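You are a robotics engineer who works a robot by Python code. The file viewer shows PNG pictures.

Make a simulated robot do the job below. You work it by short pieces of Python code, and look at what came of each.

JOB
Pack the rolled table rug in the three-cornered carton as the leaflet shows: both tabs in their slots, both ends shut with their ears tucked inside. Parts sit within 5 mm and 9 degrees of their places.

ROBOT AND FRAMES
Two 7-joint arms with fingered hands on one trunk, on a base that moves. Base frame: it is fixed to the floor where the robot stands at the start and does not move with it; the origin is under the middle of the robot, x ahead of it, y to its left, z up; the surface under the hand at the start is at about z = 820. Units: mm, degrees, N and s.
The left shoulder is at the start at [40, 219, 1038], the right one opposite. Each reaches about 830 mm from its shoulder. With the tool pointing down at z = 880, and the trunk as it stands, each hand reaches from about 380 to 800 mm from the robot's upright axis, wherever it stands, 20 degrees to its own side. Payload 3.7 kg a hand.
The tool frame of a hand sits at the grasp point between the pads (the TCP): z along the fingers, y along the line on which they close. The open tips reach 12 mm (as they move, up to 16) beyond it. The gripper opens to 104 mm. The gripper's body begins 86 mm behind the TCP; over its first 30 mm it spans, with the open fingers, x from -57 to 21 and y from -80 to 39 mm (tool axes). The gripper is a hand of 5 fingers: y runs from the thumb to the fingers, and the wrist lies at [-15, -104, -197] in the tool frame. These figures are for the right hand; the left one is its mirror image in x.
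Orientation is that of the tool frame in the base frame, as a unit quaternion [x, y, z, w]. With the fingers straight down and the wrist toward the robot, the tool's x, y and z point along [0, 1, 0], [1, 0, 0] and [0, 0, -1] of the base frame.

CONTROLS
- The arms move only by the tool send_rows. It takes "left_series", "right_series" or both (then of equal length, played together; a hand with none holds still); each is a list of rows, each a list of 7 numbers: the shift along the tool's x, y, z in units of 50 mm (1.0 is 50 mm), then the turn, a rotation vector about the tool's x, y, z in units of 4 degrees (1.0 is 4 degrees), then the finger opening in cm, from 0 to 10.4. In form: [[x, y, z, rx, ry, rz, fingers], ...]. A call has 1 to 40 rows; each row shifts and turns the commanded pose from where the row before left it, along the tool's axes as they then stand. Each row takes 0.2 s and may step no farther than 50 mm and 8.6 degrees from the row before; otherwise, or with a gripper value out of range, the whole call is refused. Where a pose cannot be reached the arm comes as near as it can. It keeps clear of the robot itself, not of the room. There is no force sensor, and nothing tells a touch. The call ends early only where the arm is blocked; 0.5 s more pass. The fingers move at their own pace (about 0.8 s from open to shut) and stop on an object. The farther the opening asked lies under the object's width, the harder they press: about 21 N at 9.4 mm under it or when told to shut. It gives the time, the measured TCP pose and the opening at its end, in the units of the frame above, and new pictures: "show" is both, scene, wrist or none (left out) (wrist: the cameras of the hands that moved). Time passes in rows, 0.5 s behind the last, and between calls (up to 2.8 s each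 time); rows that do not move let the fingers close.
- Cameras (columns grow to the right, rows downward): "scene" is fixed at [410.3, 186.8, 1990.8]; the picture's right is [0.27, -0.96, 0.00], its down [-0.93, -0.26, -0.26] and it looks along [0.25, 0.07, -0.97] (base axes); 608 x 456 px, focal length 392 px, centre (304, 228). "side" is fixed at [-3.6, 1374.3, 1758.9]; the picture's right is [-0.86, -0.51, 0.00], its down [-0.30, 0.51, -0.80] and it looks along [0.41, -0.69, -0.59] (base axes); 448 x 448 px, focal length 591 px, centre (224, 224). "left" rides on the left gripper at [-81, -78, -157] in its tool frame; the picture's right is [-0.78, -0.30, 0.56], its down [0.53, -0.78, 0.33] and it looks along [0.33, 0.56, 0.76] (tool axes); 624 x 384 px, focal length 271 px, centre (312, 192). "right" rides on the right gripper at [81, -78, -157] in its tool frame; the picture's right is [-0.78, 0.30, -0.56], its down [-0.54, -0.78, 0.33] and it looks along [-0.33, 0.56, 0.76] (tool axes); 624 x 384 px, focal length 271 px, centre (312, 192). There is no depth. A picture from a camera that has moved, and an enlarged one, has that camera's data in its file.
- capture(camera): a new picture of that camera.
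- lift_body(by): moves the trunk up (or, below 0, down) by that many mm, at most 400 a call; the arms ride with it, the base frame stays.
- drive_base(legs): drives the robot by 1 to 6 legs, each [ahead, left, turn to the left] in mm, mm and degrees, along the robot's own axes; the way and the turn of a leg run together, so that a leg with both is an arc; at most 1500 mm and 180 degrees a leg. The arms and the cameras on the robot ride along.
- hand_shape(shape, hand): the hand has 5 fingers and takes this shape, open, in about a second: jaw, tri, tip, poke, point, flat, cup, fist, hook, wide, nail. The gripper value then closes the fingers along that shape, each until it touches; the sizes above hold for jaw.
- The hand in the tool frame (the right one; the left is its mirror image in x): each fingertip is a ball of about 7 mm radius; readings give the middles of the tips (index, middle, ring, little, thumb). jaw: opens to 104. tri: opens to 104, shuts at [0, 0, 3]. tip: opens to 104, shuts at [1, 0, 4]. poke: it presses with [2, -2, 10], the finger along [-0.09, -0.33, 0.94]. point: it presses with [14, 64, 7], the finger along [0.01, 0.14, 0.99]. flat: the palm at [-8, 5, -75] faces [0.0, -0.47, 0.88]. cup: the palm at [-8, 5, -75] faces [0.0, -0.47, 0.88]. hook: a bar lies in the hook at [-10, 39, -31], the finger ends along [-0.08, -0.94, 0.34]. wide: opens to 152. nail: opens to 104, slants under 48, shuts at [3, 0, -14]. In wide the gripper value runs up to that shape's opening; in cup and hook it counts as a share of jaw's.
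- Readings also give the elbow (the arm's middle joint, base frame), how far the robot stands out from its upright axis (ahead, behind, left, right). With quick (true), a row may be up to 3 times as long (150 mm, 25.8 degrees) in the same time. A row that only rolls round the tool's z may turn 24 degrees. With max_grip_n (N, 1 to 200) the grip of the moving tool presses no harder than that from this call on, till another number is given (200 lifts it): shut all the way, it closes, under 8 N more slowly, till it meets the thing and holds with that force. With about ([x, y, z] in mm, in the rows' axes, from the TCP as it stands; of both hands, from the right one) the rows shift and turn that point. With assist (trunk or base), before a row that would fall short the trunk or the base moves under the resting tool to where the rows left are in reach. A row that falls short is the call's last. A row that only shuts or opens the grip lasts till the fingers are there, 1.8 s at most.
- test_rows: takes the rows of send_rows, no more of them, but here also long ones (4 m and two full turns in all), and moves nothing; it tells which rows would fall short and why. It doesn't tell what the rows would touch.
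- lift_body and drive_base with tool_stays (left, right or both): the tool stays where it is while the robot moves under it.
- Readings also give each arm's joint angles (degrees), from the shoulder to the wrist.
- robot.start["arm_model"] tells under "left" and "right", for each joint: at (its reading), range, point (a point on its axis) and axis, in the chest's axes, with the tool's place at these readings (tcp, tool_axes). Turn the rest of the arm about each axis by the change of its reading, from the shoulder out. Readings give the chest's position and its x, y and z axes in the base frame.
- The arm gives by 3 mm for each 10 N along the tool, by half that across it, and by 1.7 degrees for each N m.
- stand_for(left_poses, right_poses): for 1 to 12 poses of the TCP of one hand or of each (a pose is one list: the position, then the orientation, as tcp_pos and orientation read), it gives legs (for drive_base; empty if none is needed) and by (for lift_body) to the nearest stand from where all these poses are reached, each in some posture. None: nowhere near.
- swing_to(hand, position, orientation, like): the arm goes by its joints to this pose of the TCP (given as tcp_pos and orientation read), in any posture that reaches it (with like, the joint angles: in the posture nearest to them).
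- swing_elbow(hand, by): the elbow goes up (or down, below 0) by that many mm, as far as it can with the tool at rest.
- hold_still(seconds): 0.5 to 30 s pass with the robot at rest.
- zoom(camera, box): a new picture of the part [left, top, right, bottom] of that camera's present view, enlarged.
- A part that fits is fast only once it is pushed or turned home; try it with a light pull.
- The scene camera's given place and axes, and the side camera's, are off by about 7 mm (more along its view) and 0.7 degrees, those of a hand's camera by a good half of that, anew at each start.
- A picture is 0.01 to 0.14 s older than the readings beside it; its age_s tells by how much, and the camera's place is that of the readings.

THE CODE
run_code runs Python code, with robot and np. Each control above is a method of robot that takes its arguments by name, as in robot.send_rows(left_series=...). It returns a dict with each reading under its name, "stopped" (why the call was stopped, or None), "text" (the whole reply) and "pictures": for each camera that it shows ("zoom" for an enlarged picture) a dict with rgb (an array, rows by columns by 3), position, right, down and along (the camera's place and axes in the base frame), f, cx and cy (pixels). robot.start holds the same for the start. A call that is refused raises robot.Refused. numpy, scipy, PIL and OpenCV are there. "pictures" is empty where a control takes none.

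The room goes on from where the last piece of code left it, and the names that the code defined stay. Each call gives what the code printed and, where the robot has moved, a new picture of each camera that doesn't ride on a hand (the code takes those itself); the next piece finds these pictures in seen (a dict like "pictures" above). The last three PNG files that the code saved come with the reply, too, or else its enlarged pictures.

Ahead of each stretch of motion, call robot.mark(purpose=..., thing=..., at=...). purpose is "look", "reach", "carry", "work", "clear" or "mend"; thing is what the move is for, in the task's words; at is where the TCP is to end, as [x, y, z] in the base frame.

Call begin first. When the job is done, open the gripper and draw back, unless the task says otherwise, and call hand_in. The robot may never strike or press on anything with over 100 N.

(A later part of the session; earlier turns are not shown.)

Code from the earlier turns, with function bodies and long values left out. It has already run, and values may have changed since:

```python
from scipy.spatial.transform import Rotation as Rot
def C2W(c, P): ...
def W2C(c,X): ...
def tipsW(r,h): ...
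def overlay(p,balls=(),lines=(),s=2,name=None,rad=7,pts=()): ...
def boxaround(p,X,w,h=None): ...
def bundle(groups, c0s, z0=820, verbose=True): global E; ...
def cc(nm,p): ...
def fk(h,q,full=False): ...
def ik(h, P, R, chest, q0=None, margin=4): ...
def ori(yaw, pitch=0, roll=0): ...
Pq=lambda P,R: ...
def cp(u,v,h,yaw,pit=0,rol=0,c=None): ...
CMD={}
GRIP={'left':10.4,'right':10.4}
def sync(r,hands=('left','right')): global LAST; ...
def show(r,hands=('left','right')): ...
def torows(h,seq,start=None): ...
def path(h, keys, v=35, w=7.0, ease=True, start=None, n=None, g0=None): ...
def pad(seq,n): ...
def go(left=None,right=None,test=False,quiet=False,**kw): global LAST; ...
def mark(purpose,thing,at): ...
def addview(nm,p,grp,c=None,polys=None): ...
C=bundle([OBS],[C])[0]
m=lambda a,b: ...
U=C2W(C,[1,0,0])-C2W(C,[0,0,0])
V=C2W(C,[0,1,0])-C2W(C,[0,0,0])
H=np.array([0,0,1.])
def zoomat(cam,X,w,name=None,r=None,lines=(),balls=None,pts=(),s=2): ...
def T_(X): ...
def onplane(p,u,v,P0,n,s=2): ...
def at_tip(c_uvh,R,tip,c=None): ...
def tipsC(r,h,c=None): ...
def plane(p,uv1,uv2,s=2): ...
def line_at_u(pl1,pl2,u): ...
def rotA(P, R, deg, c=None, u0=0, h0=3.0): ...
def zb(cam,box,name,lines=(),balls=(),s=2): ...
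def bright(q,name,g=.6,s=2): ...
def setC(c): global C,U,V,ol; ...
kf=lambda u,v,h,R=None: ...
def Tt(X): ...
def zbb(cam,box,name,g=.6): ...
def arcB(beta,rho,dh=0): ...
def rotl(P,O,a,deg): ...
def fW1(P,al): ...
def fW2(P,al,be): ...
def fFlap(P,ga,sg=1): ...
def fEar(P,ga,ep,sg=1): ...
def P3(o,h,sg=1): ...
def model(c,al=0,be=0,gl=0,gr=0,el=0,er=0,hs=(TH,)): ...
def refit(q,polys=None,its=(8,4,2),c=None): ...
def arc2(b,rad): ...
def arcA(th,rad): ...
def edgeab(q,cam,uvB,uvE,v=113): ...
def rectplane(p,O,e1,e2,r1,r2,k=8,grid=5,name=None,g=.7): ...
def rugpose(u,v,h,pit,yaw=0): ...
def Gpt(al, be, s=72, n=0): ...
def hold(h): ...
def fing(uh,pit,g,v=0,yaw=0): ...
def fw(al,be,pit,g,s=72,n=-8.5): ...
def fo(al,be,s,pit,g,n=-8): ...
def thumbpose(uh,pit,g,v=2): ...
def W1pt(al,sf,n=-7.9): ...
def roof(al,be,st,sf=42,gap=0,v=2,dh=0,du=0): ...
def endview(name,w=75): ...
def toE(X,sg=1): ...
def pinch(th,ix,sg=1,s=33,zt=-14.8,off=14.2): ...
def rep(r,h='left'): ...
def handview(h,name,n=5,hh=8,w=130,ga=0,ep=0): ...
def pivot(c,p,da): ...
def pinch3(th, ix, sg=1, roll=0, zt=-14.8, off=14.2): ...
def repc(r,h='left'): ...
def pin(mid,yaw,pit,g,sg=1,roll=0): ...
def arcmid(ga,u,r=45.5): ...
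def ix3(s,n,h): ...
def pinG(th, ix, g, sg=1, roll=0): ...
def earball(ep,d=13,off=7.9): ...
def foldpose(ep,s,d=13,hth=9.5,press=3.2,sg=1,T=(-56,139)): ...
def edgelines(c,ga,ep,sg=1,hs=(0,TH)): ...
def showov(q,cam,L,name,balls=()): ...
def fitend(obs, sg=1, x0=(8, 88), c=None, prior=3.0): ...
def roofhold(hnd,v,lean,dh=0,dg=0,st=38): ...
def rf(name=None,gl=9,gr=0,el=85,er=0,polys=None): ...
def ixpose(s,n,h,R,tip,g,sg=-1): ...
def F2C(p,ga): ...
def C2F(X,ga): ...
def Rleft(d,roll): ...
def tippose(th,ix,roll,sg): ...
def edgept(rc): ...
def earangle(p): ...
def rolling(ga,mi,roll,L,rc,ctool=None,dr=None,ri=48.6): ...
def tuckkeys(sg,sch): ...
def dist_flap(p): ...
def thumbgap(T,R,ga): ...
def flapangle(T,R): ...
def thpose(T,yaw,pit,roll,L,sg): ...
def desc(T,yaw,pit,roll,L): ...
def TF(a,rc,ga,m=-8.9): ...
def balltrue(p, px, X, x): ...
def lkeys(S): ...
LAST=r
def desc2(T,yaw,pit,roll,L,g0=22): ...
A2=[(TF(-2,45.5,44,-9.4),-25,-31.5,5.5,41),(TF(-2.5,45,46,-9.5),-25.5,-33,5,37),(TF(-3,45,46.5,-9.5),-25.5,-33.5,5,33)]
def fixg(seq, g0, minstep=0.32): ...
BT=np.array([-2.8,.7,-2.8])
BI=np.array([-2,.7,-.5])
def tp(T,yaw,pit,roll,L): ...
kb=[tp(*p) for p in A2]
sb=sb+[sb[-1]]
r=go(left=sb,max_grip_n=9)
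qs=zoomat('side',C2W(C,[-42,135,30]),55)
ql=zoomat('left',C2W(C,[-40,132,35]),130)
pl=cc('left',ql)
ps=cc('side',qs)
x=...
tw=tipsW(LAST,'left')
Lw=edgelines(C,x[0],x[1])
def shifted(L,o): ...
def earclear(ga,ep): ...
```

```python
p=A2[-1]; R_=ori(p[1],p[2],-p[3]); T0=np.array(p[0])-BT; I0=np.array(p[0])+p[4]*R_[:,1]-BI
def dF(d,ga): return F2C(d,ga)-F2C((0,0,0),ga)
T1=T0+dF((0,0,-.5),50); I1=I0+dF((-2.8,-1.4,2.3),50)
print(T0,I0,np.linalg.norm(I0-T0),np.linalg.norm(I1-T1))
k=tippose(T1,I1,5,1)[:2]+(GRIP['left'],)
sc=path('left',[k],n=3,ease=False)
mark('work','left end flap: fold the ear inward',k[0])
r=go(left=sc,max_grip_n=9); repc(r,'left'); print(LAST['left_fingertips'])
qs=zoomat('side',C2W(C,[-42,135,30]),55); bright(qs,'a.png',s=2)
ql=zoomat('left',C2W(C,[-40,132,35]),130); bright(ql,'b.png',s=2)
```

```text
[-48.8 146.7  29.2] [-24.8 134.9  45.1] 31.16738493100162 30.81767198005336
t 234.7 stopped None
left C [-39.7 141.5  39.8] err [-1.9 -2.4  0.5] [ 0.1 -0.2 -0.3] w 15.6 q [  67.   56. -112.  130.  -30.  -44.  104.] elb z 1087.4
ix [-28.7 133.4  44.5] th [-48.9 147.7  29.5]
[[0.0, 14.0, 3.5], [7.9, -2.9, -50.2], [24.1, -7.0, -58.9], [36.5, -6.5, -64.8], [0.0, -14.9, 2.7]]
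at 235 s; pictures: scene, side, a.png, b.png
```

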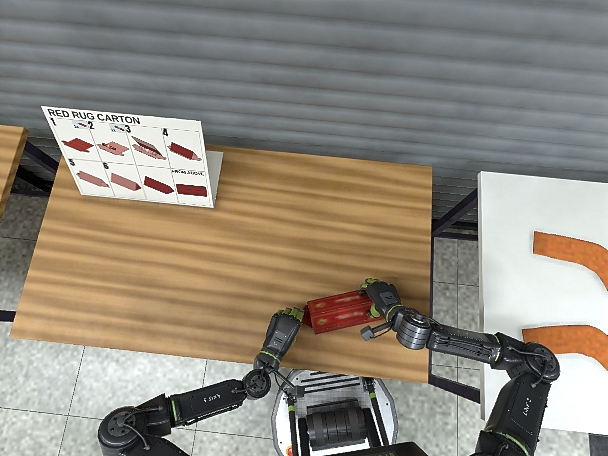

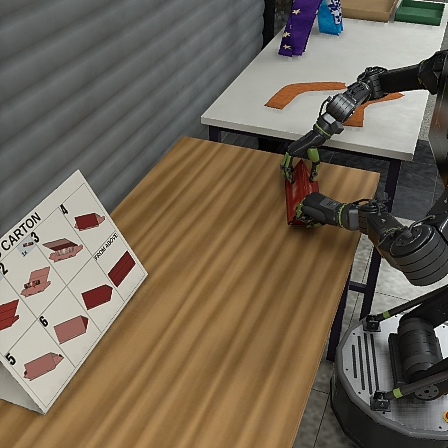

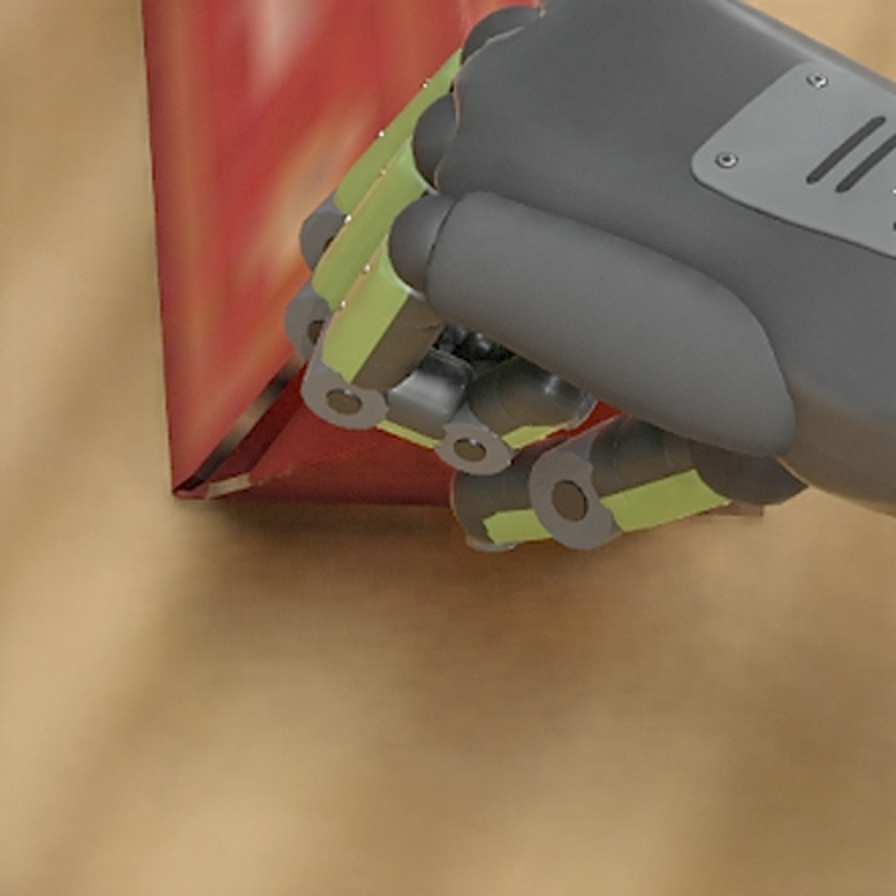

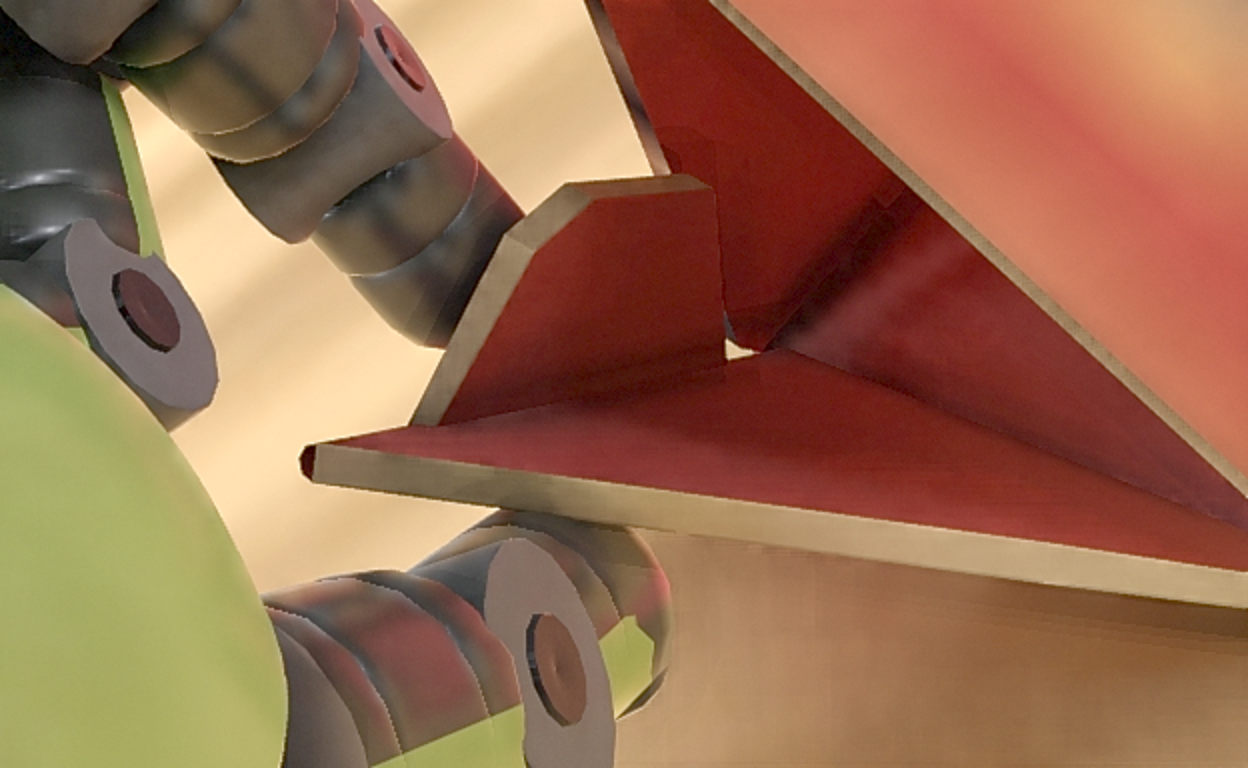

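```python
pl=cc('left',ql); ps=cc('side',qs)
x=fitend([(pl,[('f',(-41.7,177.2,2.8),(318,445)),('f',(-41.7,177.2,0),(313,482)),('e',(-20.5,169.8,2.8),(534,251)),('e',(-20.5,169.8,0),(504,235)),('e',(-14,167.2,2.8),(594,198)),('e',(-14,167.2,0),(565,184)),('e',(-4.1,150,2.8),(713,188)),('e',(-4.1,150,0),(686,174)),('e',(-35.6,166.6,2.8),(436,428)),('e',(-35.6,166.6,0),(409,426))]),
 (ps,[('f',(-4.6,110.6,0),(208,499)),('f',(-10.7,122,0),(251,485)),('b',(-96,110.4,0),(762,517))])],1,(50,105))
tw=tipsW(LAST,'left')
Lw=edgelines(C,x[0],x[1])
a=W1pt(119.2,0,2.8); b=W1pt(119.2,83,2.8); a0=W1pt(119.2,0,0); b0=W1pt(119.2,83,0)
wall=[C2W(C,np.array([[a[0],113,a[1]],[b[0],113,b[1]]])),C2W(C,np.array([[a0[0],113,a0[1]],[b0[0],113,b0[1]]]))]
showov(ql,'left',shifted(Lw+wall,x[2:5]),'b.png',balls=tw[[0,4]])
print(C2F(tipsC(LAST,'left')[4],x[0]),C2F(tipsC(LAST,'left')[0],x[0]),earclear(x[0],x[1]))
```

```text
ga,ep [ 49.2 103.6] +- [1.  1.8] offs [-2.  -1.4  0.4 -0.  -1.8  0.2] res [-0.3 -0.2  0.1  0.3 -0.6  0.3 -0.4  0.   0.3  0.   0.3 -0.2 -0.  -0.2 -0.1  0.2 -0.1  0.1 -0.1 -0.1  1.2 -0.3  0.  -0.  -0.2  0.  -0.2  0.2 -0.2  0.2  1.
 -0.6]
[-48.9  45.5  -9.8] [-28.7  47.5  10.9] [(np.float64(114.5), -1.5), (np.float64(126.0), -3.6), (np.float64(132.6), -4.6)]
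at 235 s; pictures: b.png
```

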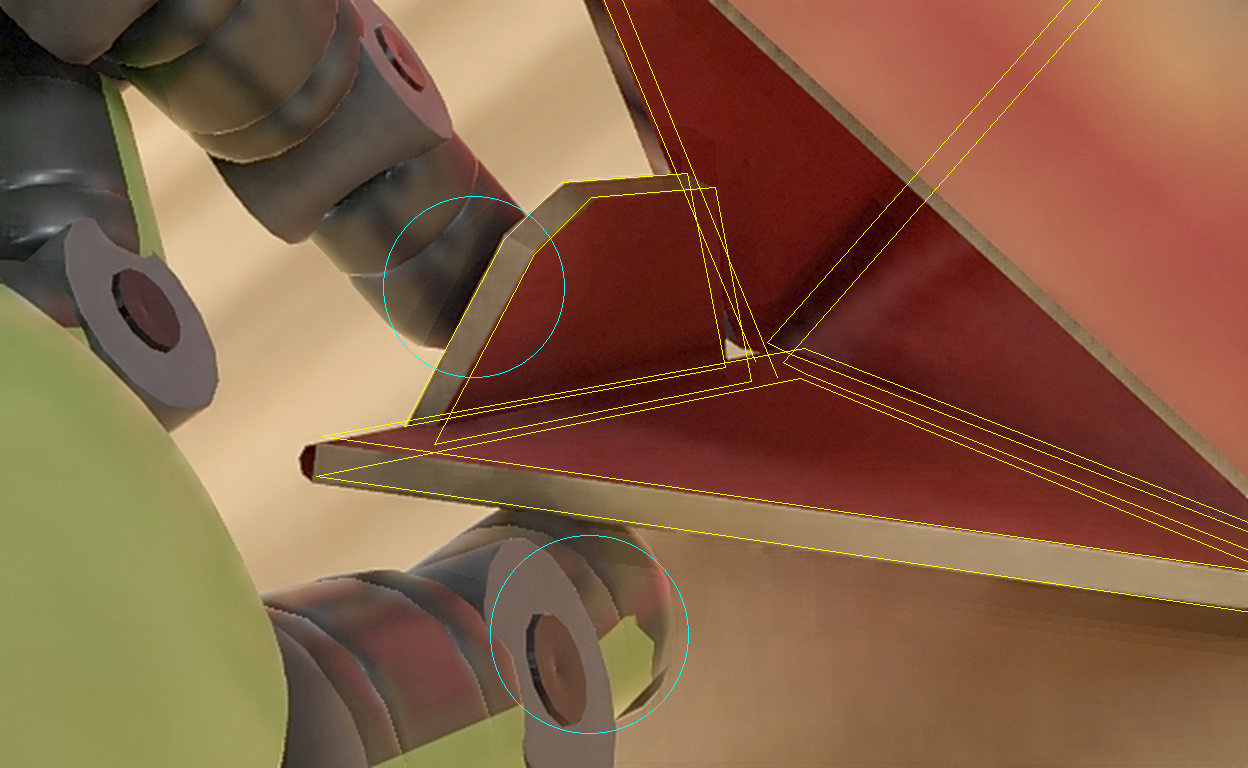

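```python
tF=np.array([-48,45.5,-9.5]); iF=np.array([-27.5,47.5,10.9]); g0=49.2
def stage(ga,dt=(0,0,0),di=(0,0,0)):
    return T1+F2C(tF+dt,ga)-F2C(tF,g0), I1+F2C(iF+di,ga)-F2C(iF,g0)
ks=[]
for ga,di in [(53,(-.4,-.2,0)),(57,(-.5,-.3,0)),(60.5,(-.5,-.3,0))]:
    T_,I_=stage(ga,di=di); ks.append(tippose(T_,I_,5,1)[:2]+(GRIP['left'],))
sd=path('left',ks,n=4,ease=False)
mark('work','left end flap: lead the ear into the carton',ks[-1][0])
r=go(left=sd,max_grip_n=9); repc(r,'left'); print(LAST['left_fingertips'])
qs=zoomat('side',C2W(C,[-42,130,35]),55); bright(qs,'a.png',s=2)
ql=zoomat('left',C2W(C,[-40,127,38]),130); bright(ql,'b.png',s=2)
```

```text
t 236.0 stopped None
left C [-39.8 133.4  45.1] err [-2.  -2.8  0.6] [ 0.1 -0.1 -0.1] w 13.3 q [  77.   54. -115.  129.  -14.  -38.   96.] elb z 1116.0
ix [-29.2 124.   48.1] th [-49.7 142.5  35.6]
[[0.0, 14.0, 3.5], [7.8, -3.3, -49.1], [25.4, -5.8, -57.2], [36.3, -8.3, -64.3], [0.6, -16.3, 2.6]]
at 236 s; pictures: scene, side, a.png, b.png
```

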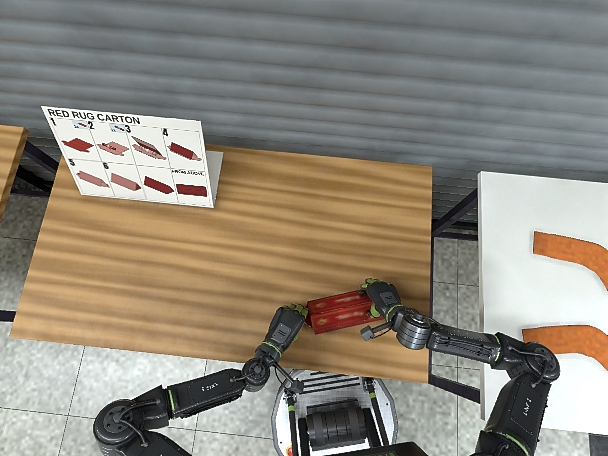

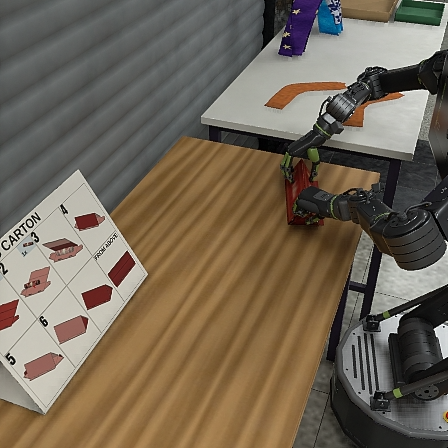

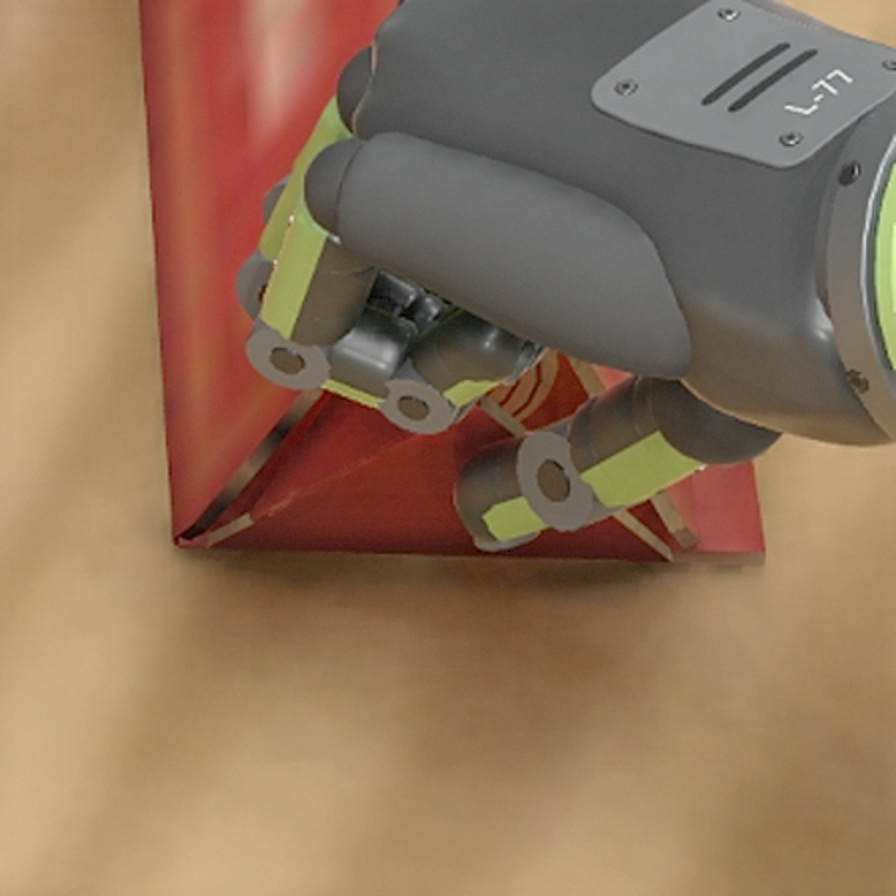

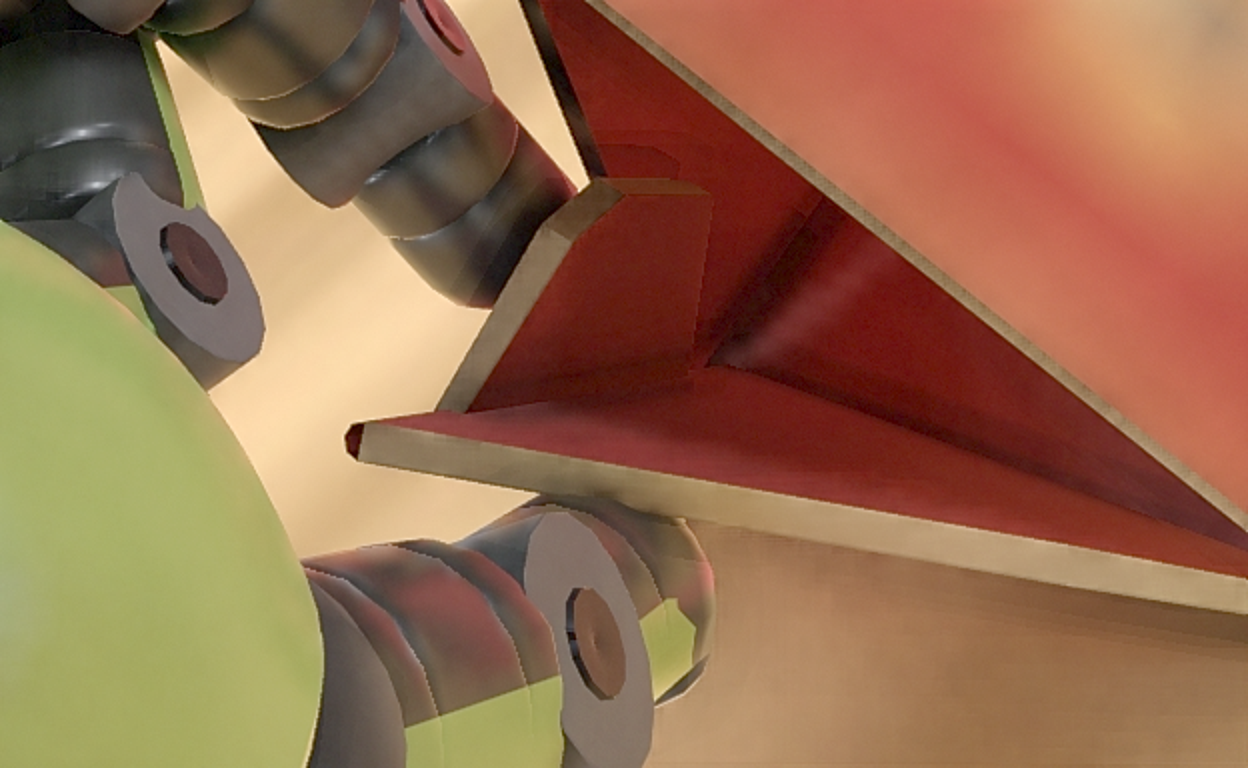

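```python
pl=cc('left',ql); ps=cc('side',qs)
x=fitend([(pl,[('f',(-41.7,177.2,2.8),(366,422)),('f',(-41.7,177.2,0),(357,461)),('e',(-20.5,169.8,2.8),(573,241)),('e',(-20.5,169.8,0),(543,226)),('e',(-14,167.2,2.8),(623,194)),('e',(-14,167.2,0),(594,179)),('e',(-4.1,150,2.8),(712,196)),('e',(-4.1,150,0),(686,181)),('e',(-35.6,166.6,2.8),(465,413)),('e',(-35.6,166.6,0),(437,410))]),
 (ps,[('f',(-4.6,110.6,0),(210,547)),('f',(-10.7,122,0),(254,523)),('b',(-96,110.4,0),(765,566)),('f',(-80.3,110.6,0),(671,561))])],1,(59,106))
print(C2F(tipsC(LAST,'left')[4],x[0]),C2F(tipsC(LAST,'left')[0],x[0]),earclear(x[0],x[1]))
print('th side',balltrue(ps,(502,497),tipsW(LAST,'left')[4],np.r_[x[:2],x[5:8]]).round(1))
Tc,Ic=stage(60.5,di=(-.5,-.3,0)); d=Ic-Tc; print(Tc,Ic,np.degrees(np.arctan2(d[1],d[0])),np.degrees(np.arcsin(-d[2]/np.linalg.norm(d))))
A3=[(TF(-4,45,60,-9.5),-30,-27.5,5.5,40),(TF(-4.3,45,61.5,-9.5),-27,-27,6,47),(TF(-5,44.5,66,-9.3),-22,-26,7,52),(TF(-6.5,44,73,-9),-17,-24.5,8.5,56),(TF(-8,43.5,80,-9),-13,-23,10,56),(TF(-9,43.5,84,-9),-12,-22.5,10.5,56),(TF(-10.5,43,88.5,-9),-11,-22,11,56),(TF(-11,43,93,-9),-10,-22,11,56)]
for p in A3: desc2(*p)
```

```text
ga,ep [ 58.4 104. ] +- [0.9 1.6] offs [-2.1 -1.6 -1.  -0.2 -2.4 -0.2] res [-0.3 -0.2 -0.1  0.3 -0.6  0.4 -0.4 -0.2  0.4 -0.2  0.2  0.  -0.1 -0.1 -0.2  0.3 -0.1  0.1 -0.1 -0.2  1.3 -0.4  0.2 -0.  -0.3 -0.  -0.4  0.3 -0.5  0.1  0.6
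 -0.6  0.3  0. ]
[-49.7  45.8  -9.2] [-29.2  46.8  13.1] [(np.float64(109.0), -1.6), (np.float64(118.3), -2.8), (np.float64(124.7), -3.2)]
th side [-47.5 144.2  36.3]
[-48.8 140.9  35.6] [-28.1 123.2  48.9] -40.43998612723991 -26.056252516932364
T [-50.8 140.3  33.9] flap (np.float64(59.25), 5) gap 10.1 a -4.0 ix [-20.  122.6  52.4] ixF [-20.   49.9  15.8] s,n,ear [38. 11. 80.]
T [-50.5 139.4  34.5] flap (np.float64(60.75), 5) gap 11.0 a -4.3 ix [-13.2 120.4  55.9] ixF [-13.2  52.3  18.1] s,n,ear [37. 18. 63.]
T [-50.2 136.2  36. ] flap (np.float64(65.5), 5) gap 13.6 a -5.0 ix [ -6.8 118.7  58.8] ixF [-6.8 55.6 16.5] s,n,ear [37. 25. 49.]
T [-49.2 131.1  37.7] flap (np.float64(72.75), 0) gap 17.1 a -6.5 ix [ -0.4 116.2  61. ] ixF [-0.4 58.5 12.3] s,n,ear [36. 32. 34.]
T [-48.2 126.3  38.7] flap (np.float64(79.75), 0) gap 19.8 a -8.0 ix [  2.1 114.7  60.6] ixF [ 2.1 59.   6.5] s,n,ear [35. 34. 24.]
T [-47.3 123.6  39.2] flap (np.float64(83.75), 0) gap 21.3 a -9.0 ix [  3.3 112.9  60.7] ixF [ 3.3 59.2  4.2] s,n,ear [35. 36. 19.]
T [-46.3 120.6  38.9] flap (np.float64(88.25), 0) gap 22.1 a -10.5 ix [  4.7 110.7  59.9] ixF [ 4.7 58.4  1.7] s,n,ear [34. 36. 15.]
T [-45.9 117.6  39.3] flap (np.float64(92.75), 0) gap 23.6 a -11.0 ix [  5.3 108.6  60.3] ixF [ 5.3 58.9 -0.8] s,n,ear [34. 37. 11.]
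at 236 s; pictures: none, as the robot has not moved
```

```python
OT=np.array([-.9,1.6,0]); OI=np.array([-1.1,.8,-.8])
def tk(tf,ga,I,roll): return tippose(F2C(tf,ga)-OT,np.array(I,float)-OI,roll,1)
B=[((-49.6,45.6,-9.2),60,(-25.5,123.6,50.3),5),((-49.5,45.5,-9.2),61.5,(-21,123.5,52.8),5.3),((-49.3,45.3,-9.2),63.5,(-15.5,122.6,56),6),((-49,45,-9.2),67,(-10,120.5,59),6.5),((-48.7,44.7,-9.2),71.5,(-6,116.5,61.5),7.3),((-48.4,44.3,-9.2),76,(-3.5,112,63),8)]
se=[tk(*b) for b in B]
for b,s in zip(B,se):
    T_=F2C(b[0],b[1]); d=np.array(b[2])-T_; print(T_.round(1),round(s[2],2),'yaw',np.degrees(np.arctan2(d[1],d[0])).round(0),'pit',np.degrees(np.arcsin(-d[2]/np.linalg.norm(d))).round(0))
print([np.round(r_,2) for r_ in torows('left',se)])
go(left=se,test=True);
```

```text
[-49.6 141.4  36.3] 1.89 yaw -36.0 pit -25.0
[-49.5 140.4  37. ] 2.27 yaw -31.0 pit -26.0
[-49.3 139.   37.8] 2.78 yaw -26.0 pit -26.0
[-49.  136.7  39.2] 3.27 yaw -22.0 pit -25.0
[-48.7 133.5  40.9] 3.64 yaw -22.0 pit -24.0
[-48.4 130.2  42.2] 3.88 yaw -22.0 pit -23.0
[array([ 0. ,  0.1, -0. , -0.2,  0.6, -1.2,  1.9]), array([ 0. ,  0.1, -0. , -0.2,  0.6, -1.2,  2.3]), array([ 0. ,  0.1, -0. , -0.1,  0.3, -1. ,  2.8]), array([-0. ,  0.1, -0. ,  0.1,  0.2, -0.8,  3.3]), array([-0.1,  0.1, -0. ,  0.2, -0.1, -0.2,  3.6]), array([-0.1,  0.1,  0. ,  0.2, -0.2,  0.1,  3.9])]
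6 rows: every row is in reach
left fingertips at the last pose, as now bent (base frame): [[488.0, 199.0, 880.0], [450.0, 210.0, 920.0], [443.0, 227.0, 924.0], [437.0, 239.0, 928.0], [460.0, 197.0, 869.0]]
at 236 s; pictures: scene, side
```

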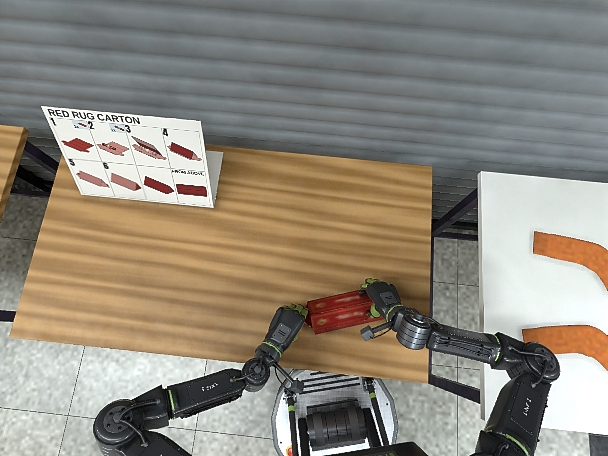

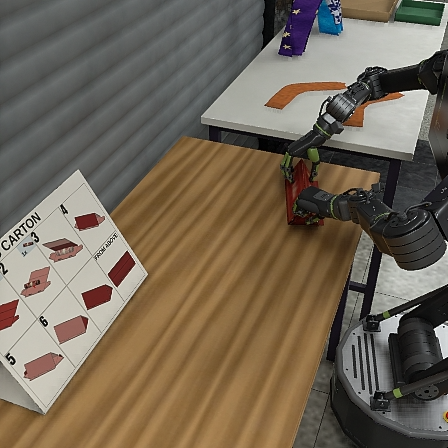

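```python
se=[(p,R,g) for (p,R,_),g in zip(se,[GRIP['left'],2.15,2.65,3.15,3.55,3.9])]
mark('work','left end flap: push it shut',se[-1][0])
r=go(left=se,max_grip_n=9); repc(r,'left'); print(LAST['left_fingertips'])
qs=zoomat('side',C2W(C,[-42,120,35]),55); bright(qs,'a.png',s=2)
ql=zoomat('left',C2W(C,[-40,120,40]),130); bright(ql,'b.png',s=2)
```

```text
t 237.8 stopped None
left C [-26.2 119.5  56.1] err [-1.  -4.   0.9] [-0.1  0.1  0.2] w 40.9 q [  73.   46. -109.  132.   -5.  -64.  101.] elb z 1092.4
ix [ -2.3 109.7  62.2] th [-51.1 129.3  41.7]
[[0.0, 26.1, 5.0], [9.5, -2.4, -46.7], [25.0, -7.1, -55.4], [35.8, -8.7, -62.2], [0.5, -30.3, 2.2]]
at 238 s; pictures: scene, side, a.png, b.png
```

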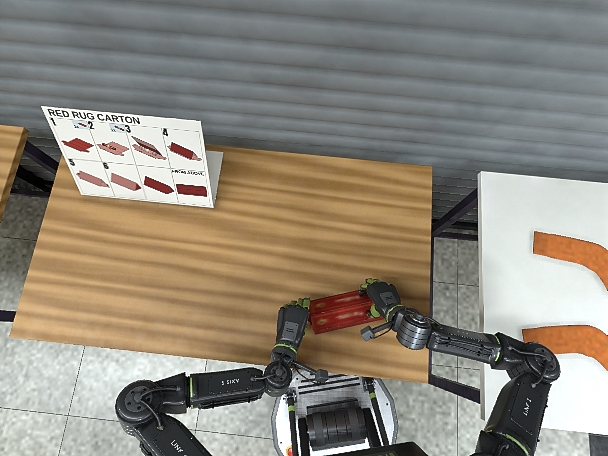

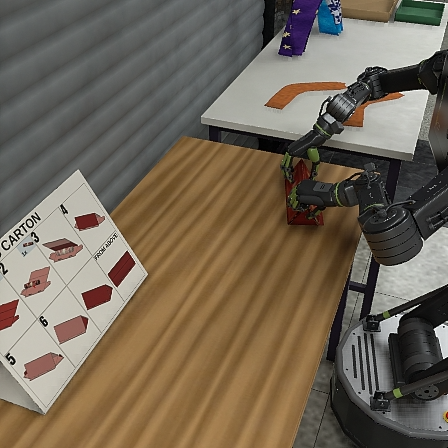

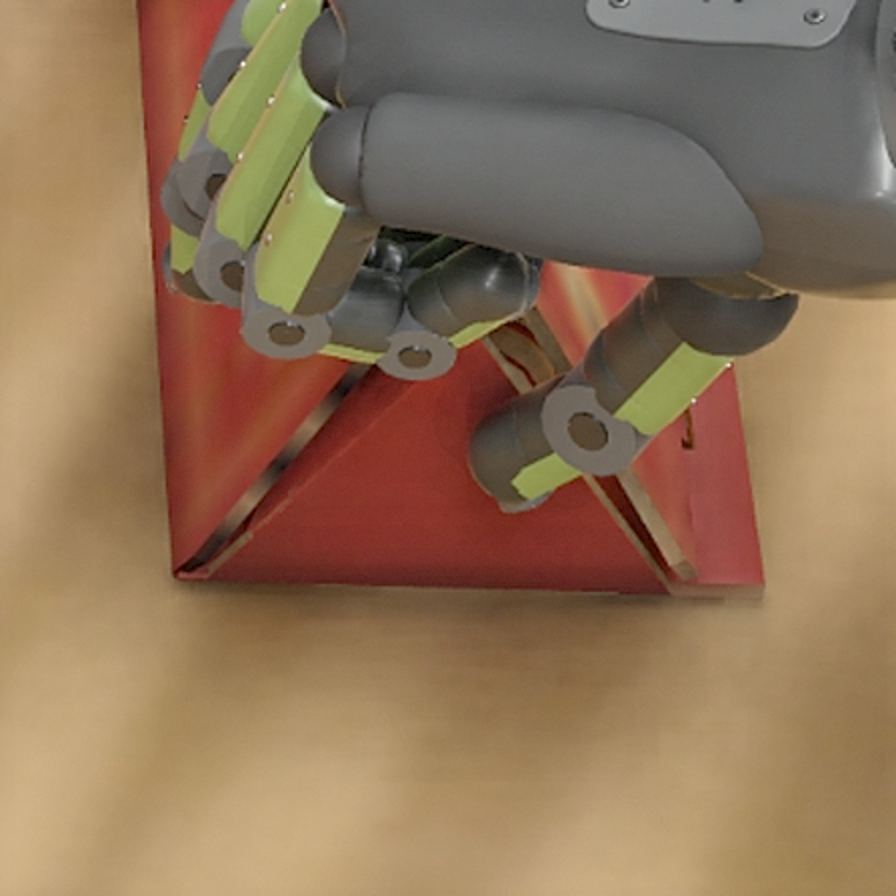

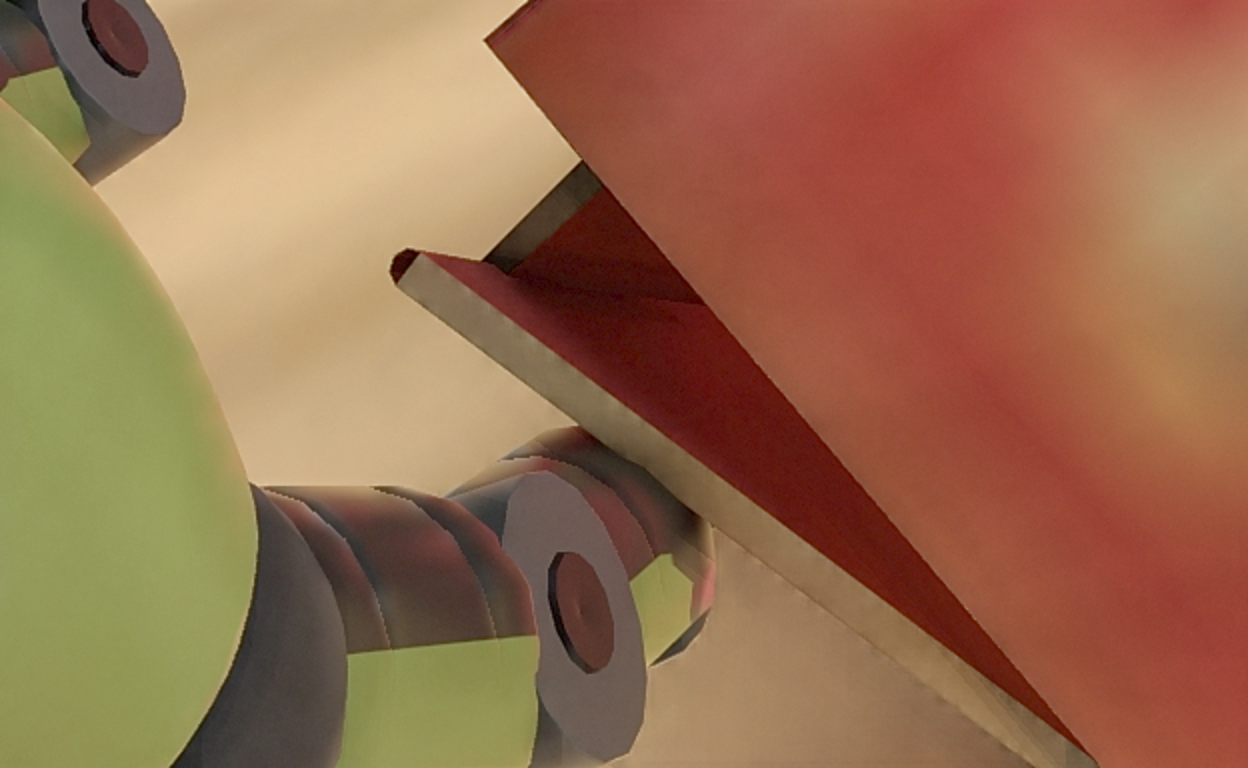

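```python
T6=F2C(B[-1][0],B[-1][1]); d6=np.array(B[-1][2])-T6
def tk2(tf,ga,roll,dy=0):
    T_=F2C(tf,ga); d=Rot.from_euler('z',dy,degrees=True).apply(d6); return tippose(T_-OT,T_+d-OI,roll,1)[:2]+(GRIP['left'],)
sf=[tk2(*b) for b in [((-47.8,43.8,-9.2),80,8.7),((-47,43.2,-9.2),84.5,9.4),((-46.3,42.7,-9.2),88.5,10),((-45.8,42.3,-9.2),91.5,10.4),((-45.6,42.1,-9.2),93,10.6)]]
mark('work','left end flap: press it home',sf[-1][0])
r=go(left=sf,max_grip_n=9); repc(r,'left'); print(LAST['left_fingertips'])
qs=zoomat('side',C2W(C,[-42,115,35]),55); bright(qs,'a.png',s=2)
ql=zoomat('left',C2W(C,[-45,115,40]),150); bright(ql,'b.png',s=2)
```

```text
t 239.7 stopped None
left C [-24.  108.6  57.8] err [-2.3 -3.   0.9] [ 0.1  0.1 -0.1] w 38.7 q [  73.   45. -108.  130.   -4.  -61.  102.] elb z 1093.1
ix [-0.2 98.4 63.9] th [-46.8 117.2  43.2]
[[0.0, 26.1, 5.0], [9.5, -2.4, -46.7], [25.0, -7.1, -55.4], [35.8, -8.7, -62.2], [0.3, -28.2, 3.4]]
at 240 s; pictures: scene, side, a.png, b.png
```

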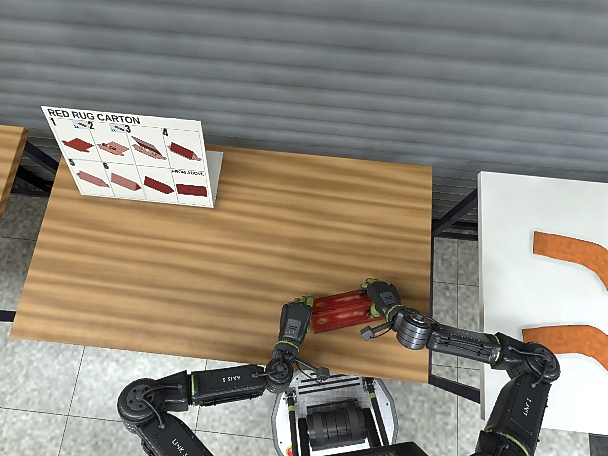

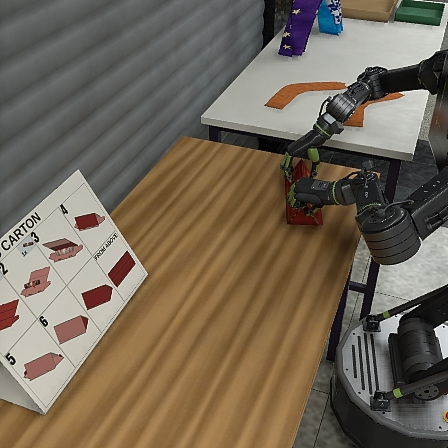

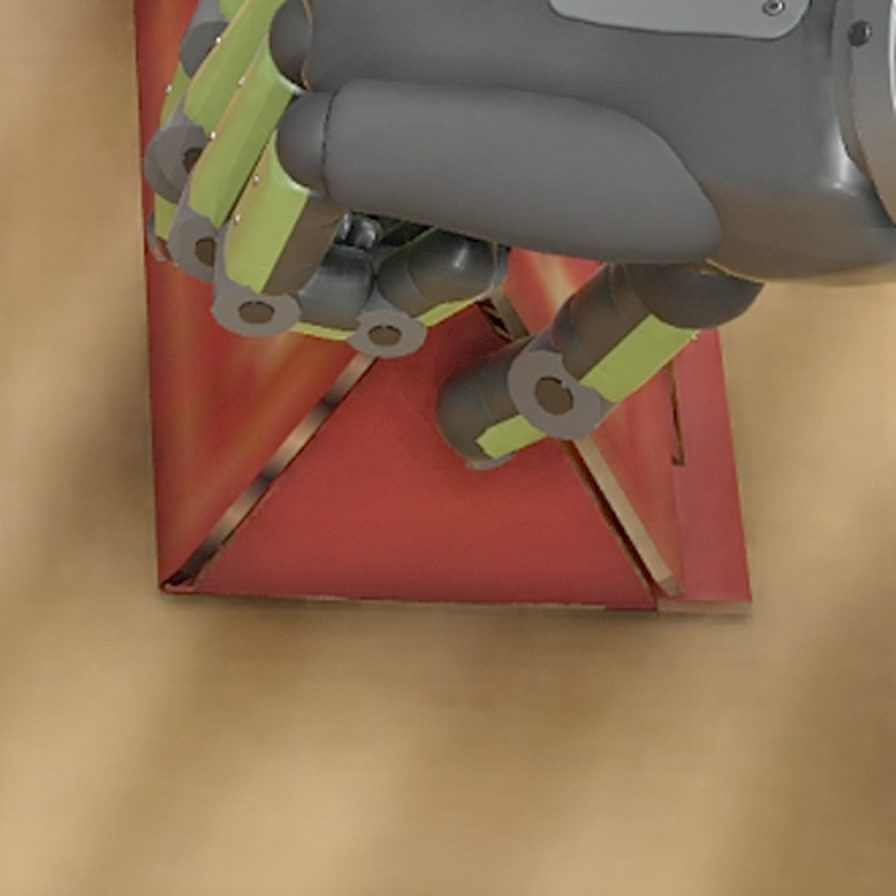

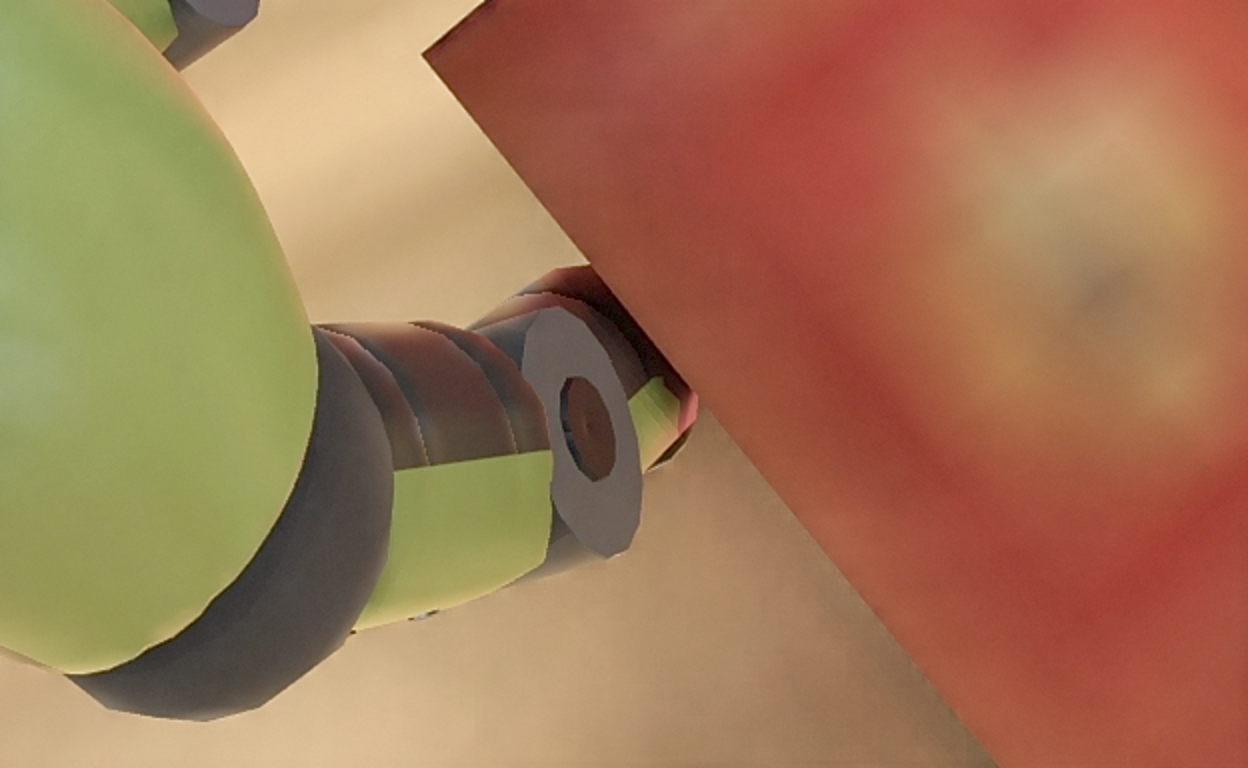

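```python
P,R=CMD['left']; k=(P+14*V+1*H,R,GRIP['left'])
mark('clear','left end flap',k[0])
r=go(left=path('left',[k],n=3,ease=False),max_grip_n=9); repc(r,'left')
qs=zoomat('side',C2W(C,[-42,115,35]),55); bright(qs,'a.png',s=2)
ql=zoomat('left',C2W(C,[-45,115,40]),150); bright(ql,'b.png',s=2)
```

```text
t 240.8 stopped None
left C [-23.3 121.8  60.1] err [-1.3 -3.3  2.2] [ 0.1  0.1 -0.1] w 37.4 q [  74.   48. -109.  131.   -5.  -59.  102.] elb z 1100.1
ix [  1.7 111.2  67.3] th [-45.2 129.1  46.1]
at 241 s; pictures: scene, side, a.png, b.png
```

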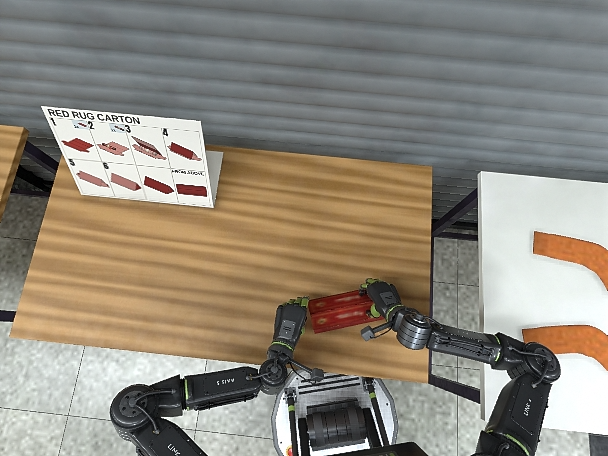

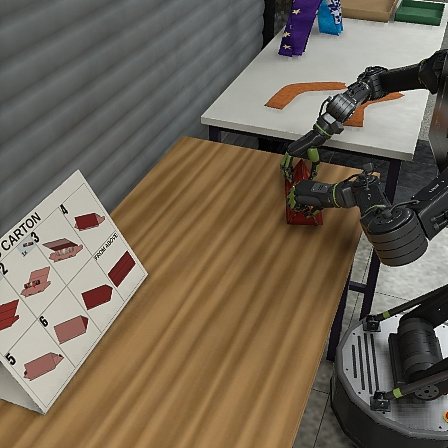

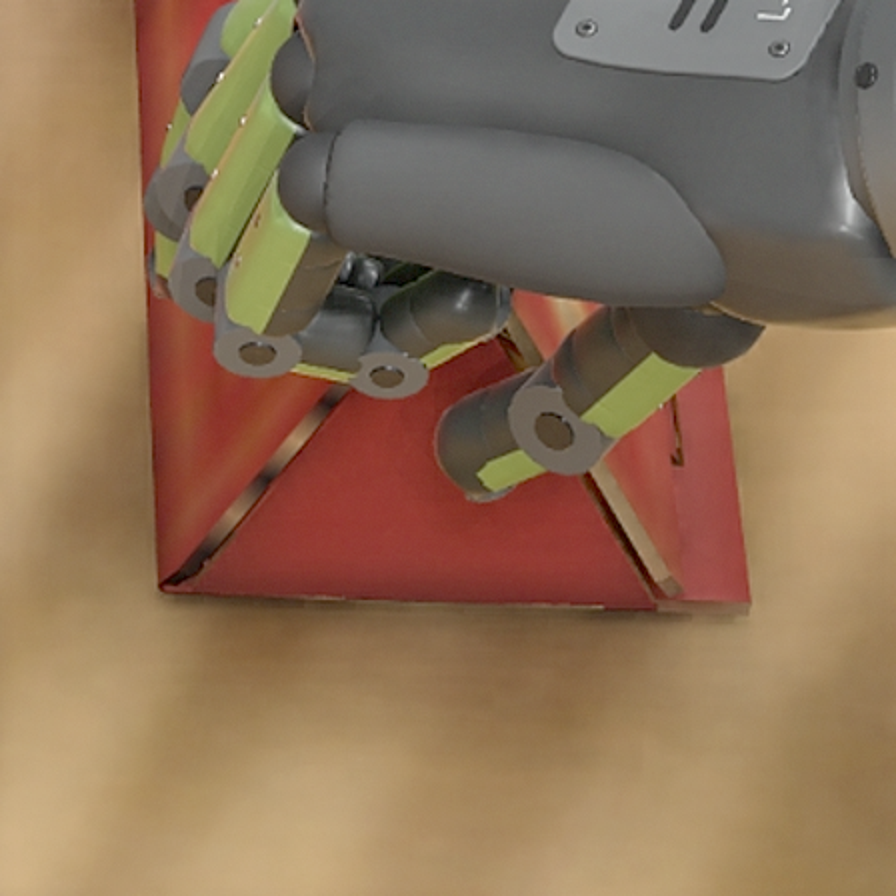

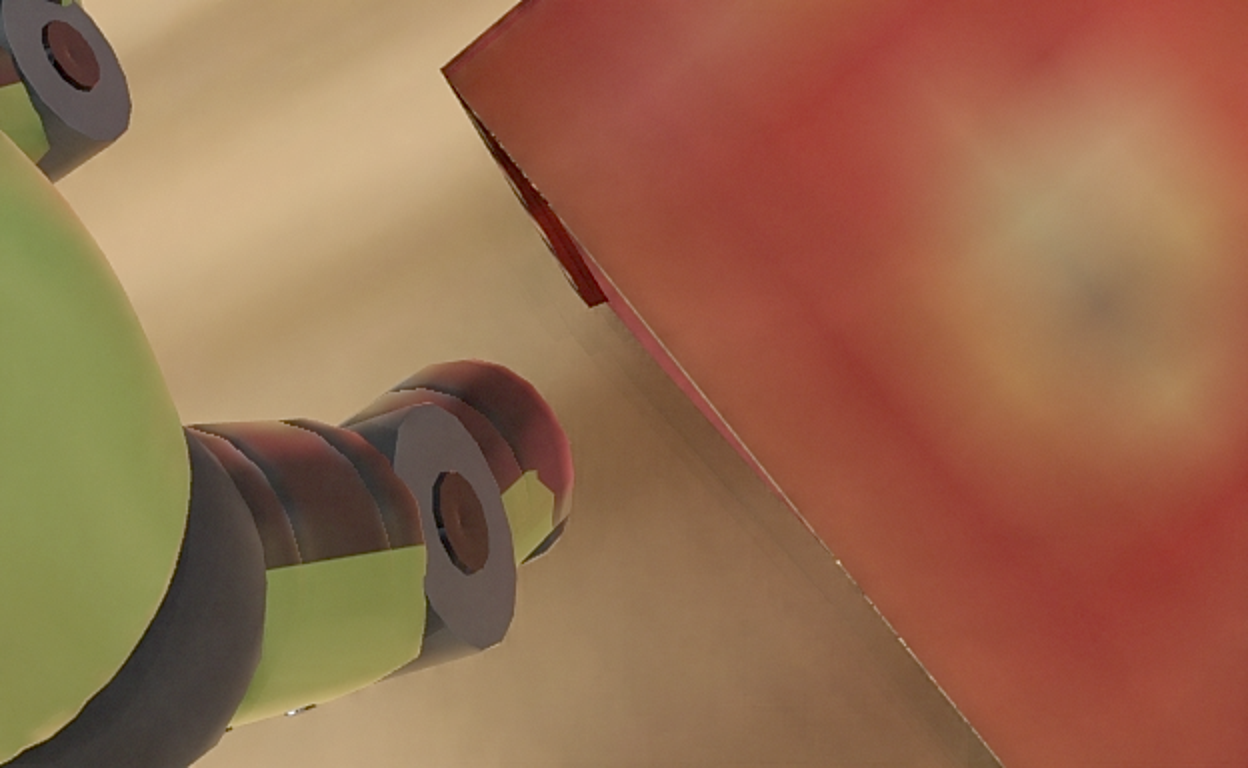

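```python
Pl,Rl=CMD['left']; Pr,Rr=CMD['right']; print(W2C(C,Pl),W2C(C,Pr))
kl=[(C2W(C,[-22,165,85]),ori(C[2]-18,-20,-10),5.5),(C2W(C,[-15,270,165]),ori(C[2]-5,-12,-8),8.0)]
kr=[(Pr+12*H,Rr,6.0),(C2W(C,[-45,-75,108]),ori(C[2],1,13),7.5),(C2W(C,[-52,-160,140]),ori(C[2],-3,16),8.0),(C2W(C,[-60,-270,150]),ori(C[2],-6,20),8.0)]
sr=[(Pr+1.0*H,Rr,5.0)]+path('right',kr,v=32,start=(Pr+1.0*H,Rr),g0=5.0)
sl=path('left',kl,n=len(sr))
sr=fixg(sr,GRIP['right']); sl=fixg(sl,GRIP['left'])
print(len(sr),[ (W2C(C,s[0]).round(0).tolist(),round(s[2],1)) for s in sr]); print([ (W2C(C,s[0]).round(0).tolist(),round(s[2],1)) for s in sl])
go(left=sl,right=sr,test=True)
P,R=sr[-1][:2]; cp=P+R@np.array([81,-78,-157.]); print('cam',W2C(C,cp))
for X in [(-42,-113,75),(0,-113,0),(-96,-113,0)]:
    d=R.T@(C2W(C,X)-cp); w=d@[-.33,.56,.76]; print(312+271*(d@[-.78,.3,-.56])/w,192+271*(d@[-.54,-.78,.33])/w)
```

```text
[-20.5 124.1  58. ] [-40.3 -52.1  38. ]
12 [([-40.0, -52.0, 39.0], 5.0), ([-40.0, -52.0, 50.0], 6.0), ([-41.0, -56.0, 73.0], 6.5), ([-44.0, -69.0, 101.0], 7.2), ([-47.0, -88.0, 117.0], 7.6), ([-49.0, -116.0, 130.0], 7.6), ([-51.0, -148.0, 138.0], 8.0), ([-53.0, -177.0, 143.0], 8.0), ([-56.0, -207.0, 146.0], 8.0), ([-58.0, -237.0, 149.0], 8.0), ([-59.0, -259.0, 150.0], 8.0), ([-60.0, -270.0, 150.0], 8.0)]
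[([-21.0, 129.0, 61.0], 3.9), ([-21.0, 141.0, 69.0], 4.5), ([-22.0, 155.0, 78.0], 5.1), ([-22.0, 170.0, 88.0], 5.6), ([-22.0, 184.0, 99.0], 6.0), ([-21.0, 199.0, 109.0], 6.3), ([-21.0, 213.0, 120.0], 6.6), ([-20.0, 227.0, 131.0], 7.0), ([-18.0, 241.0, 141.0], 7.3), ([-17.0, 255.0, 153.0], 7.6), ([-16.0, 265.0, 161.0], 7.6), ([-15.0, 270.0, 165.0], 8.0)]
12 rows: every row is in reach
left fingertips at the last pose, as now bent (base frame): [[437.0, 342.0, 990.0], [394.0, 342.0, 1032.0], [382.0, 355.0, 1036.0], [376.0, 365.0, 1041.0], [388.0, 321.0, 980.0]]
right fingertips at the last pose, as now bent (base frame): [[645.0, -143.0, 973.0], [655.0, -156.0, 968.0], [663.0, -170.0, 966.0], [667.0, -189.0, 972.0], [600.0, -174.0, 967.0]]
cam [-155.9 -247.6  316.1]
135.4924012539935 194.97404330971122
171.57156490099374 204.42696812482373
114.01321189416225 276.15844181374246
at 241 s; pictures: scene, side
```

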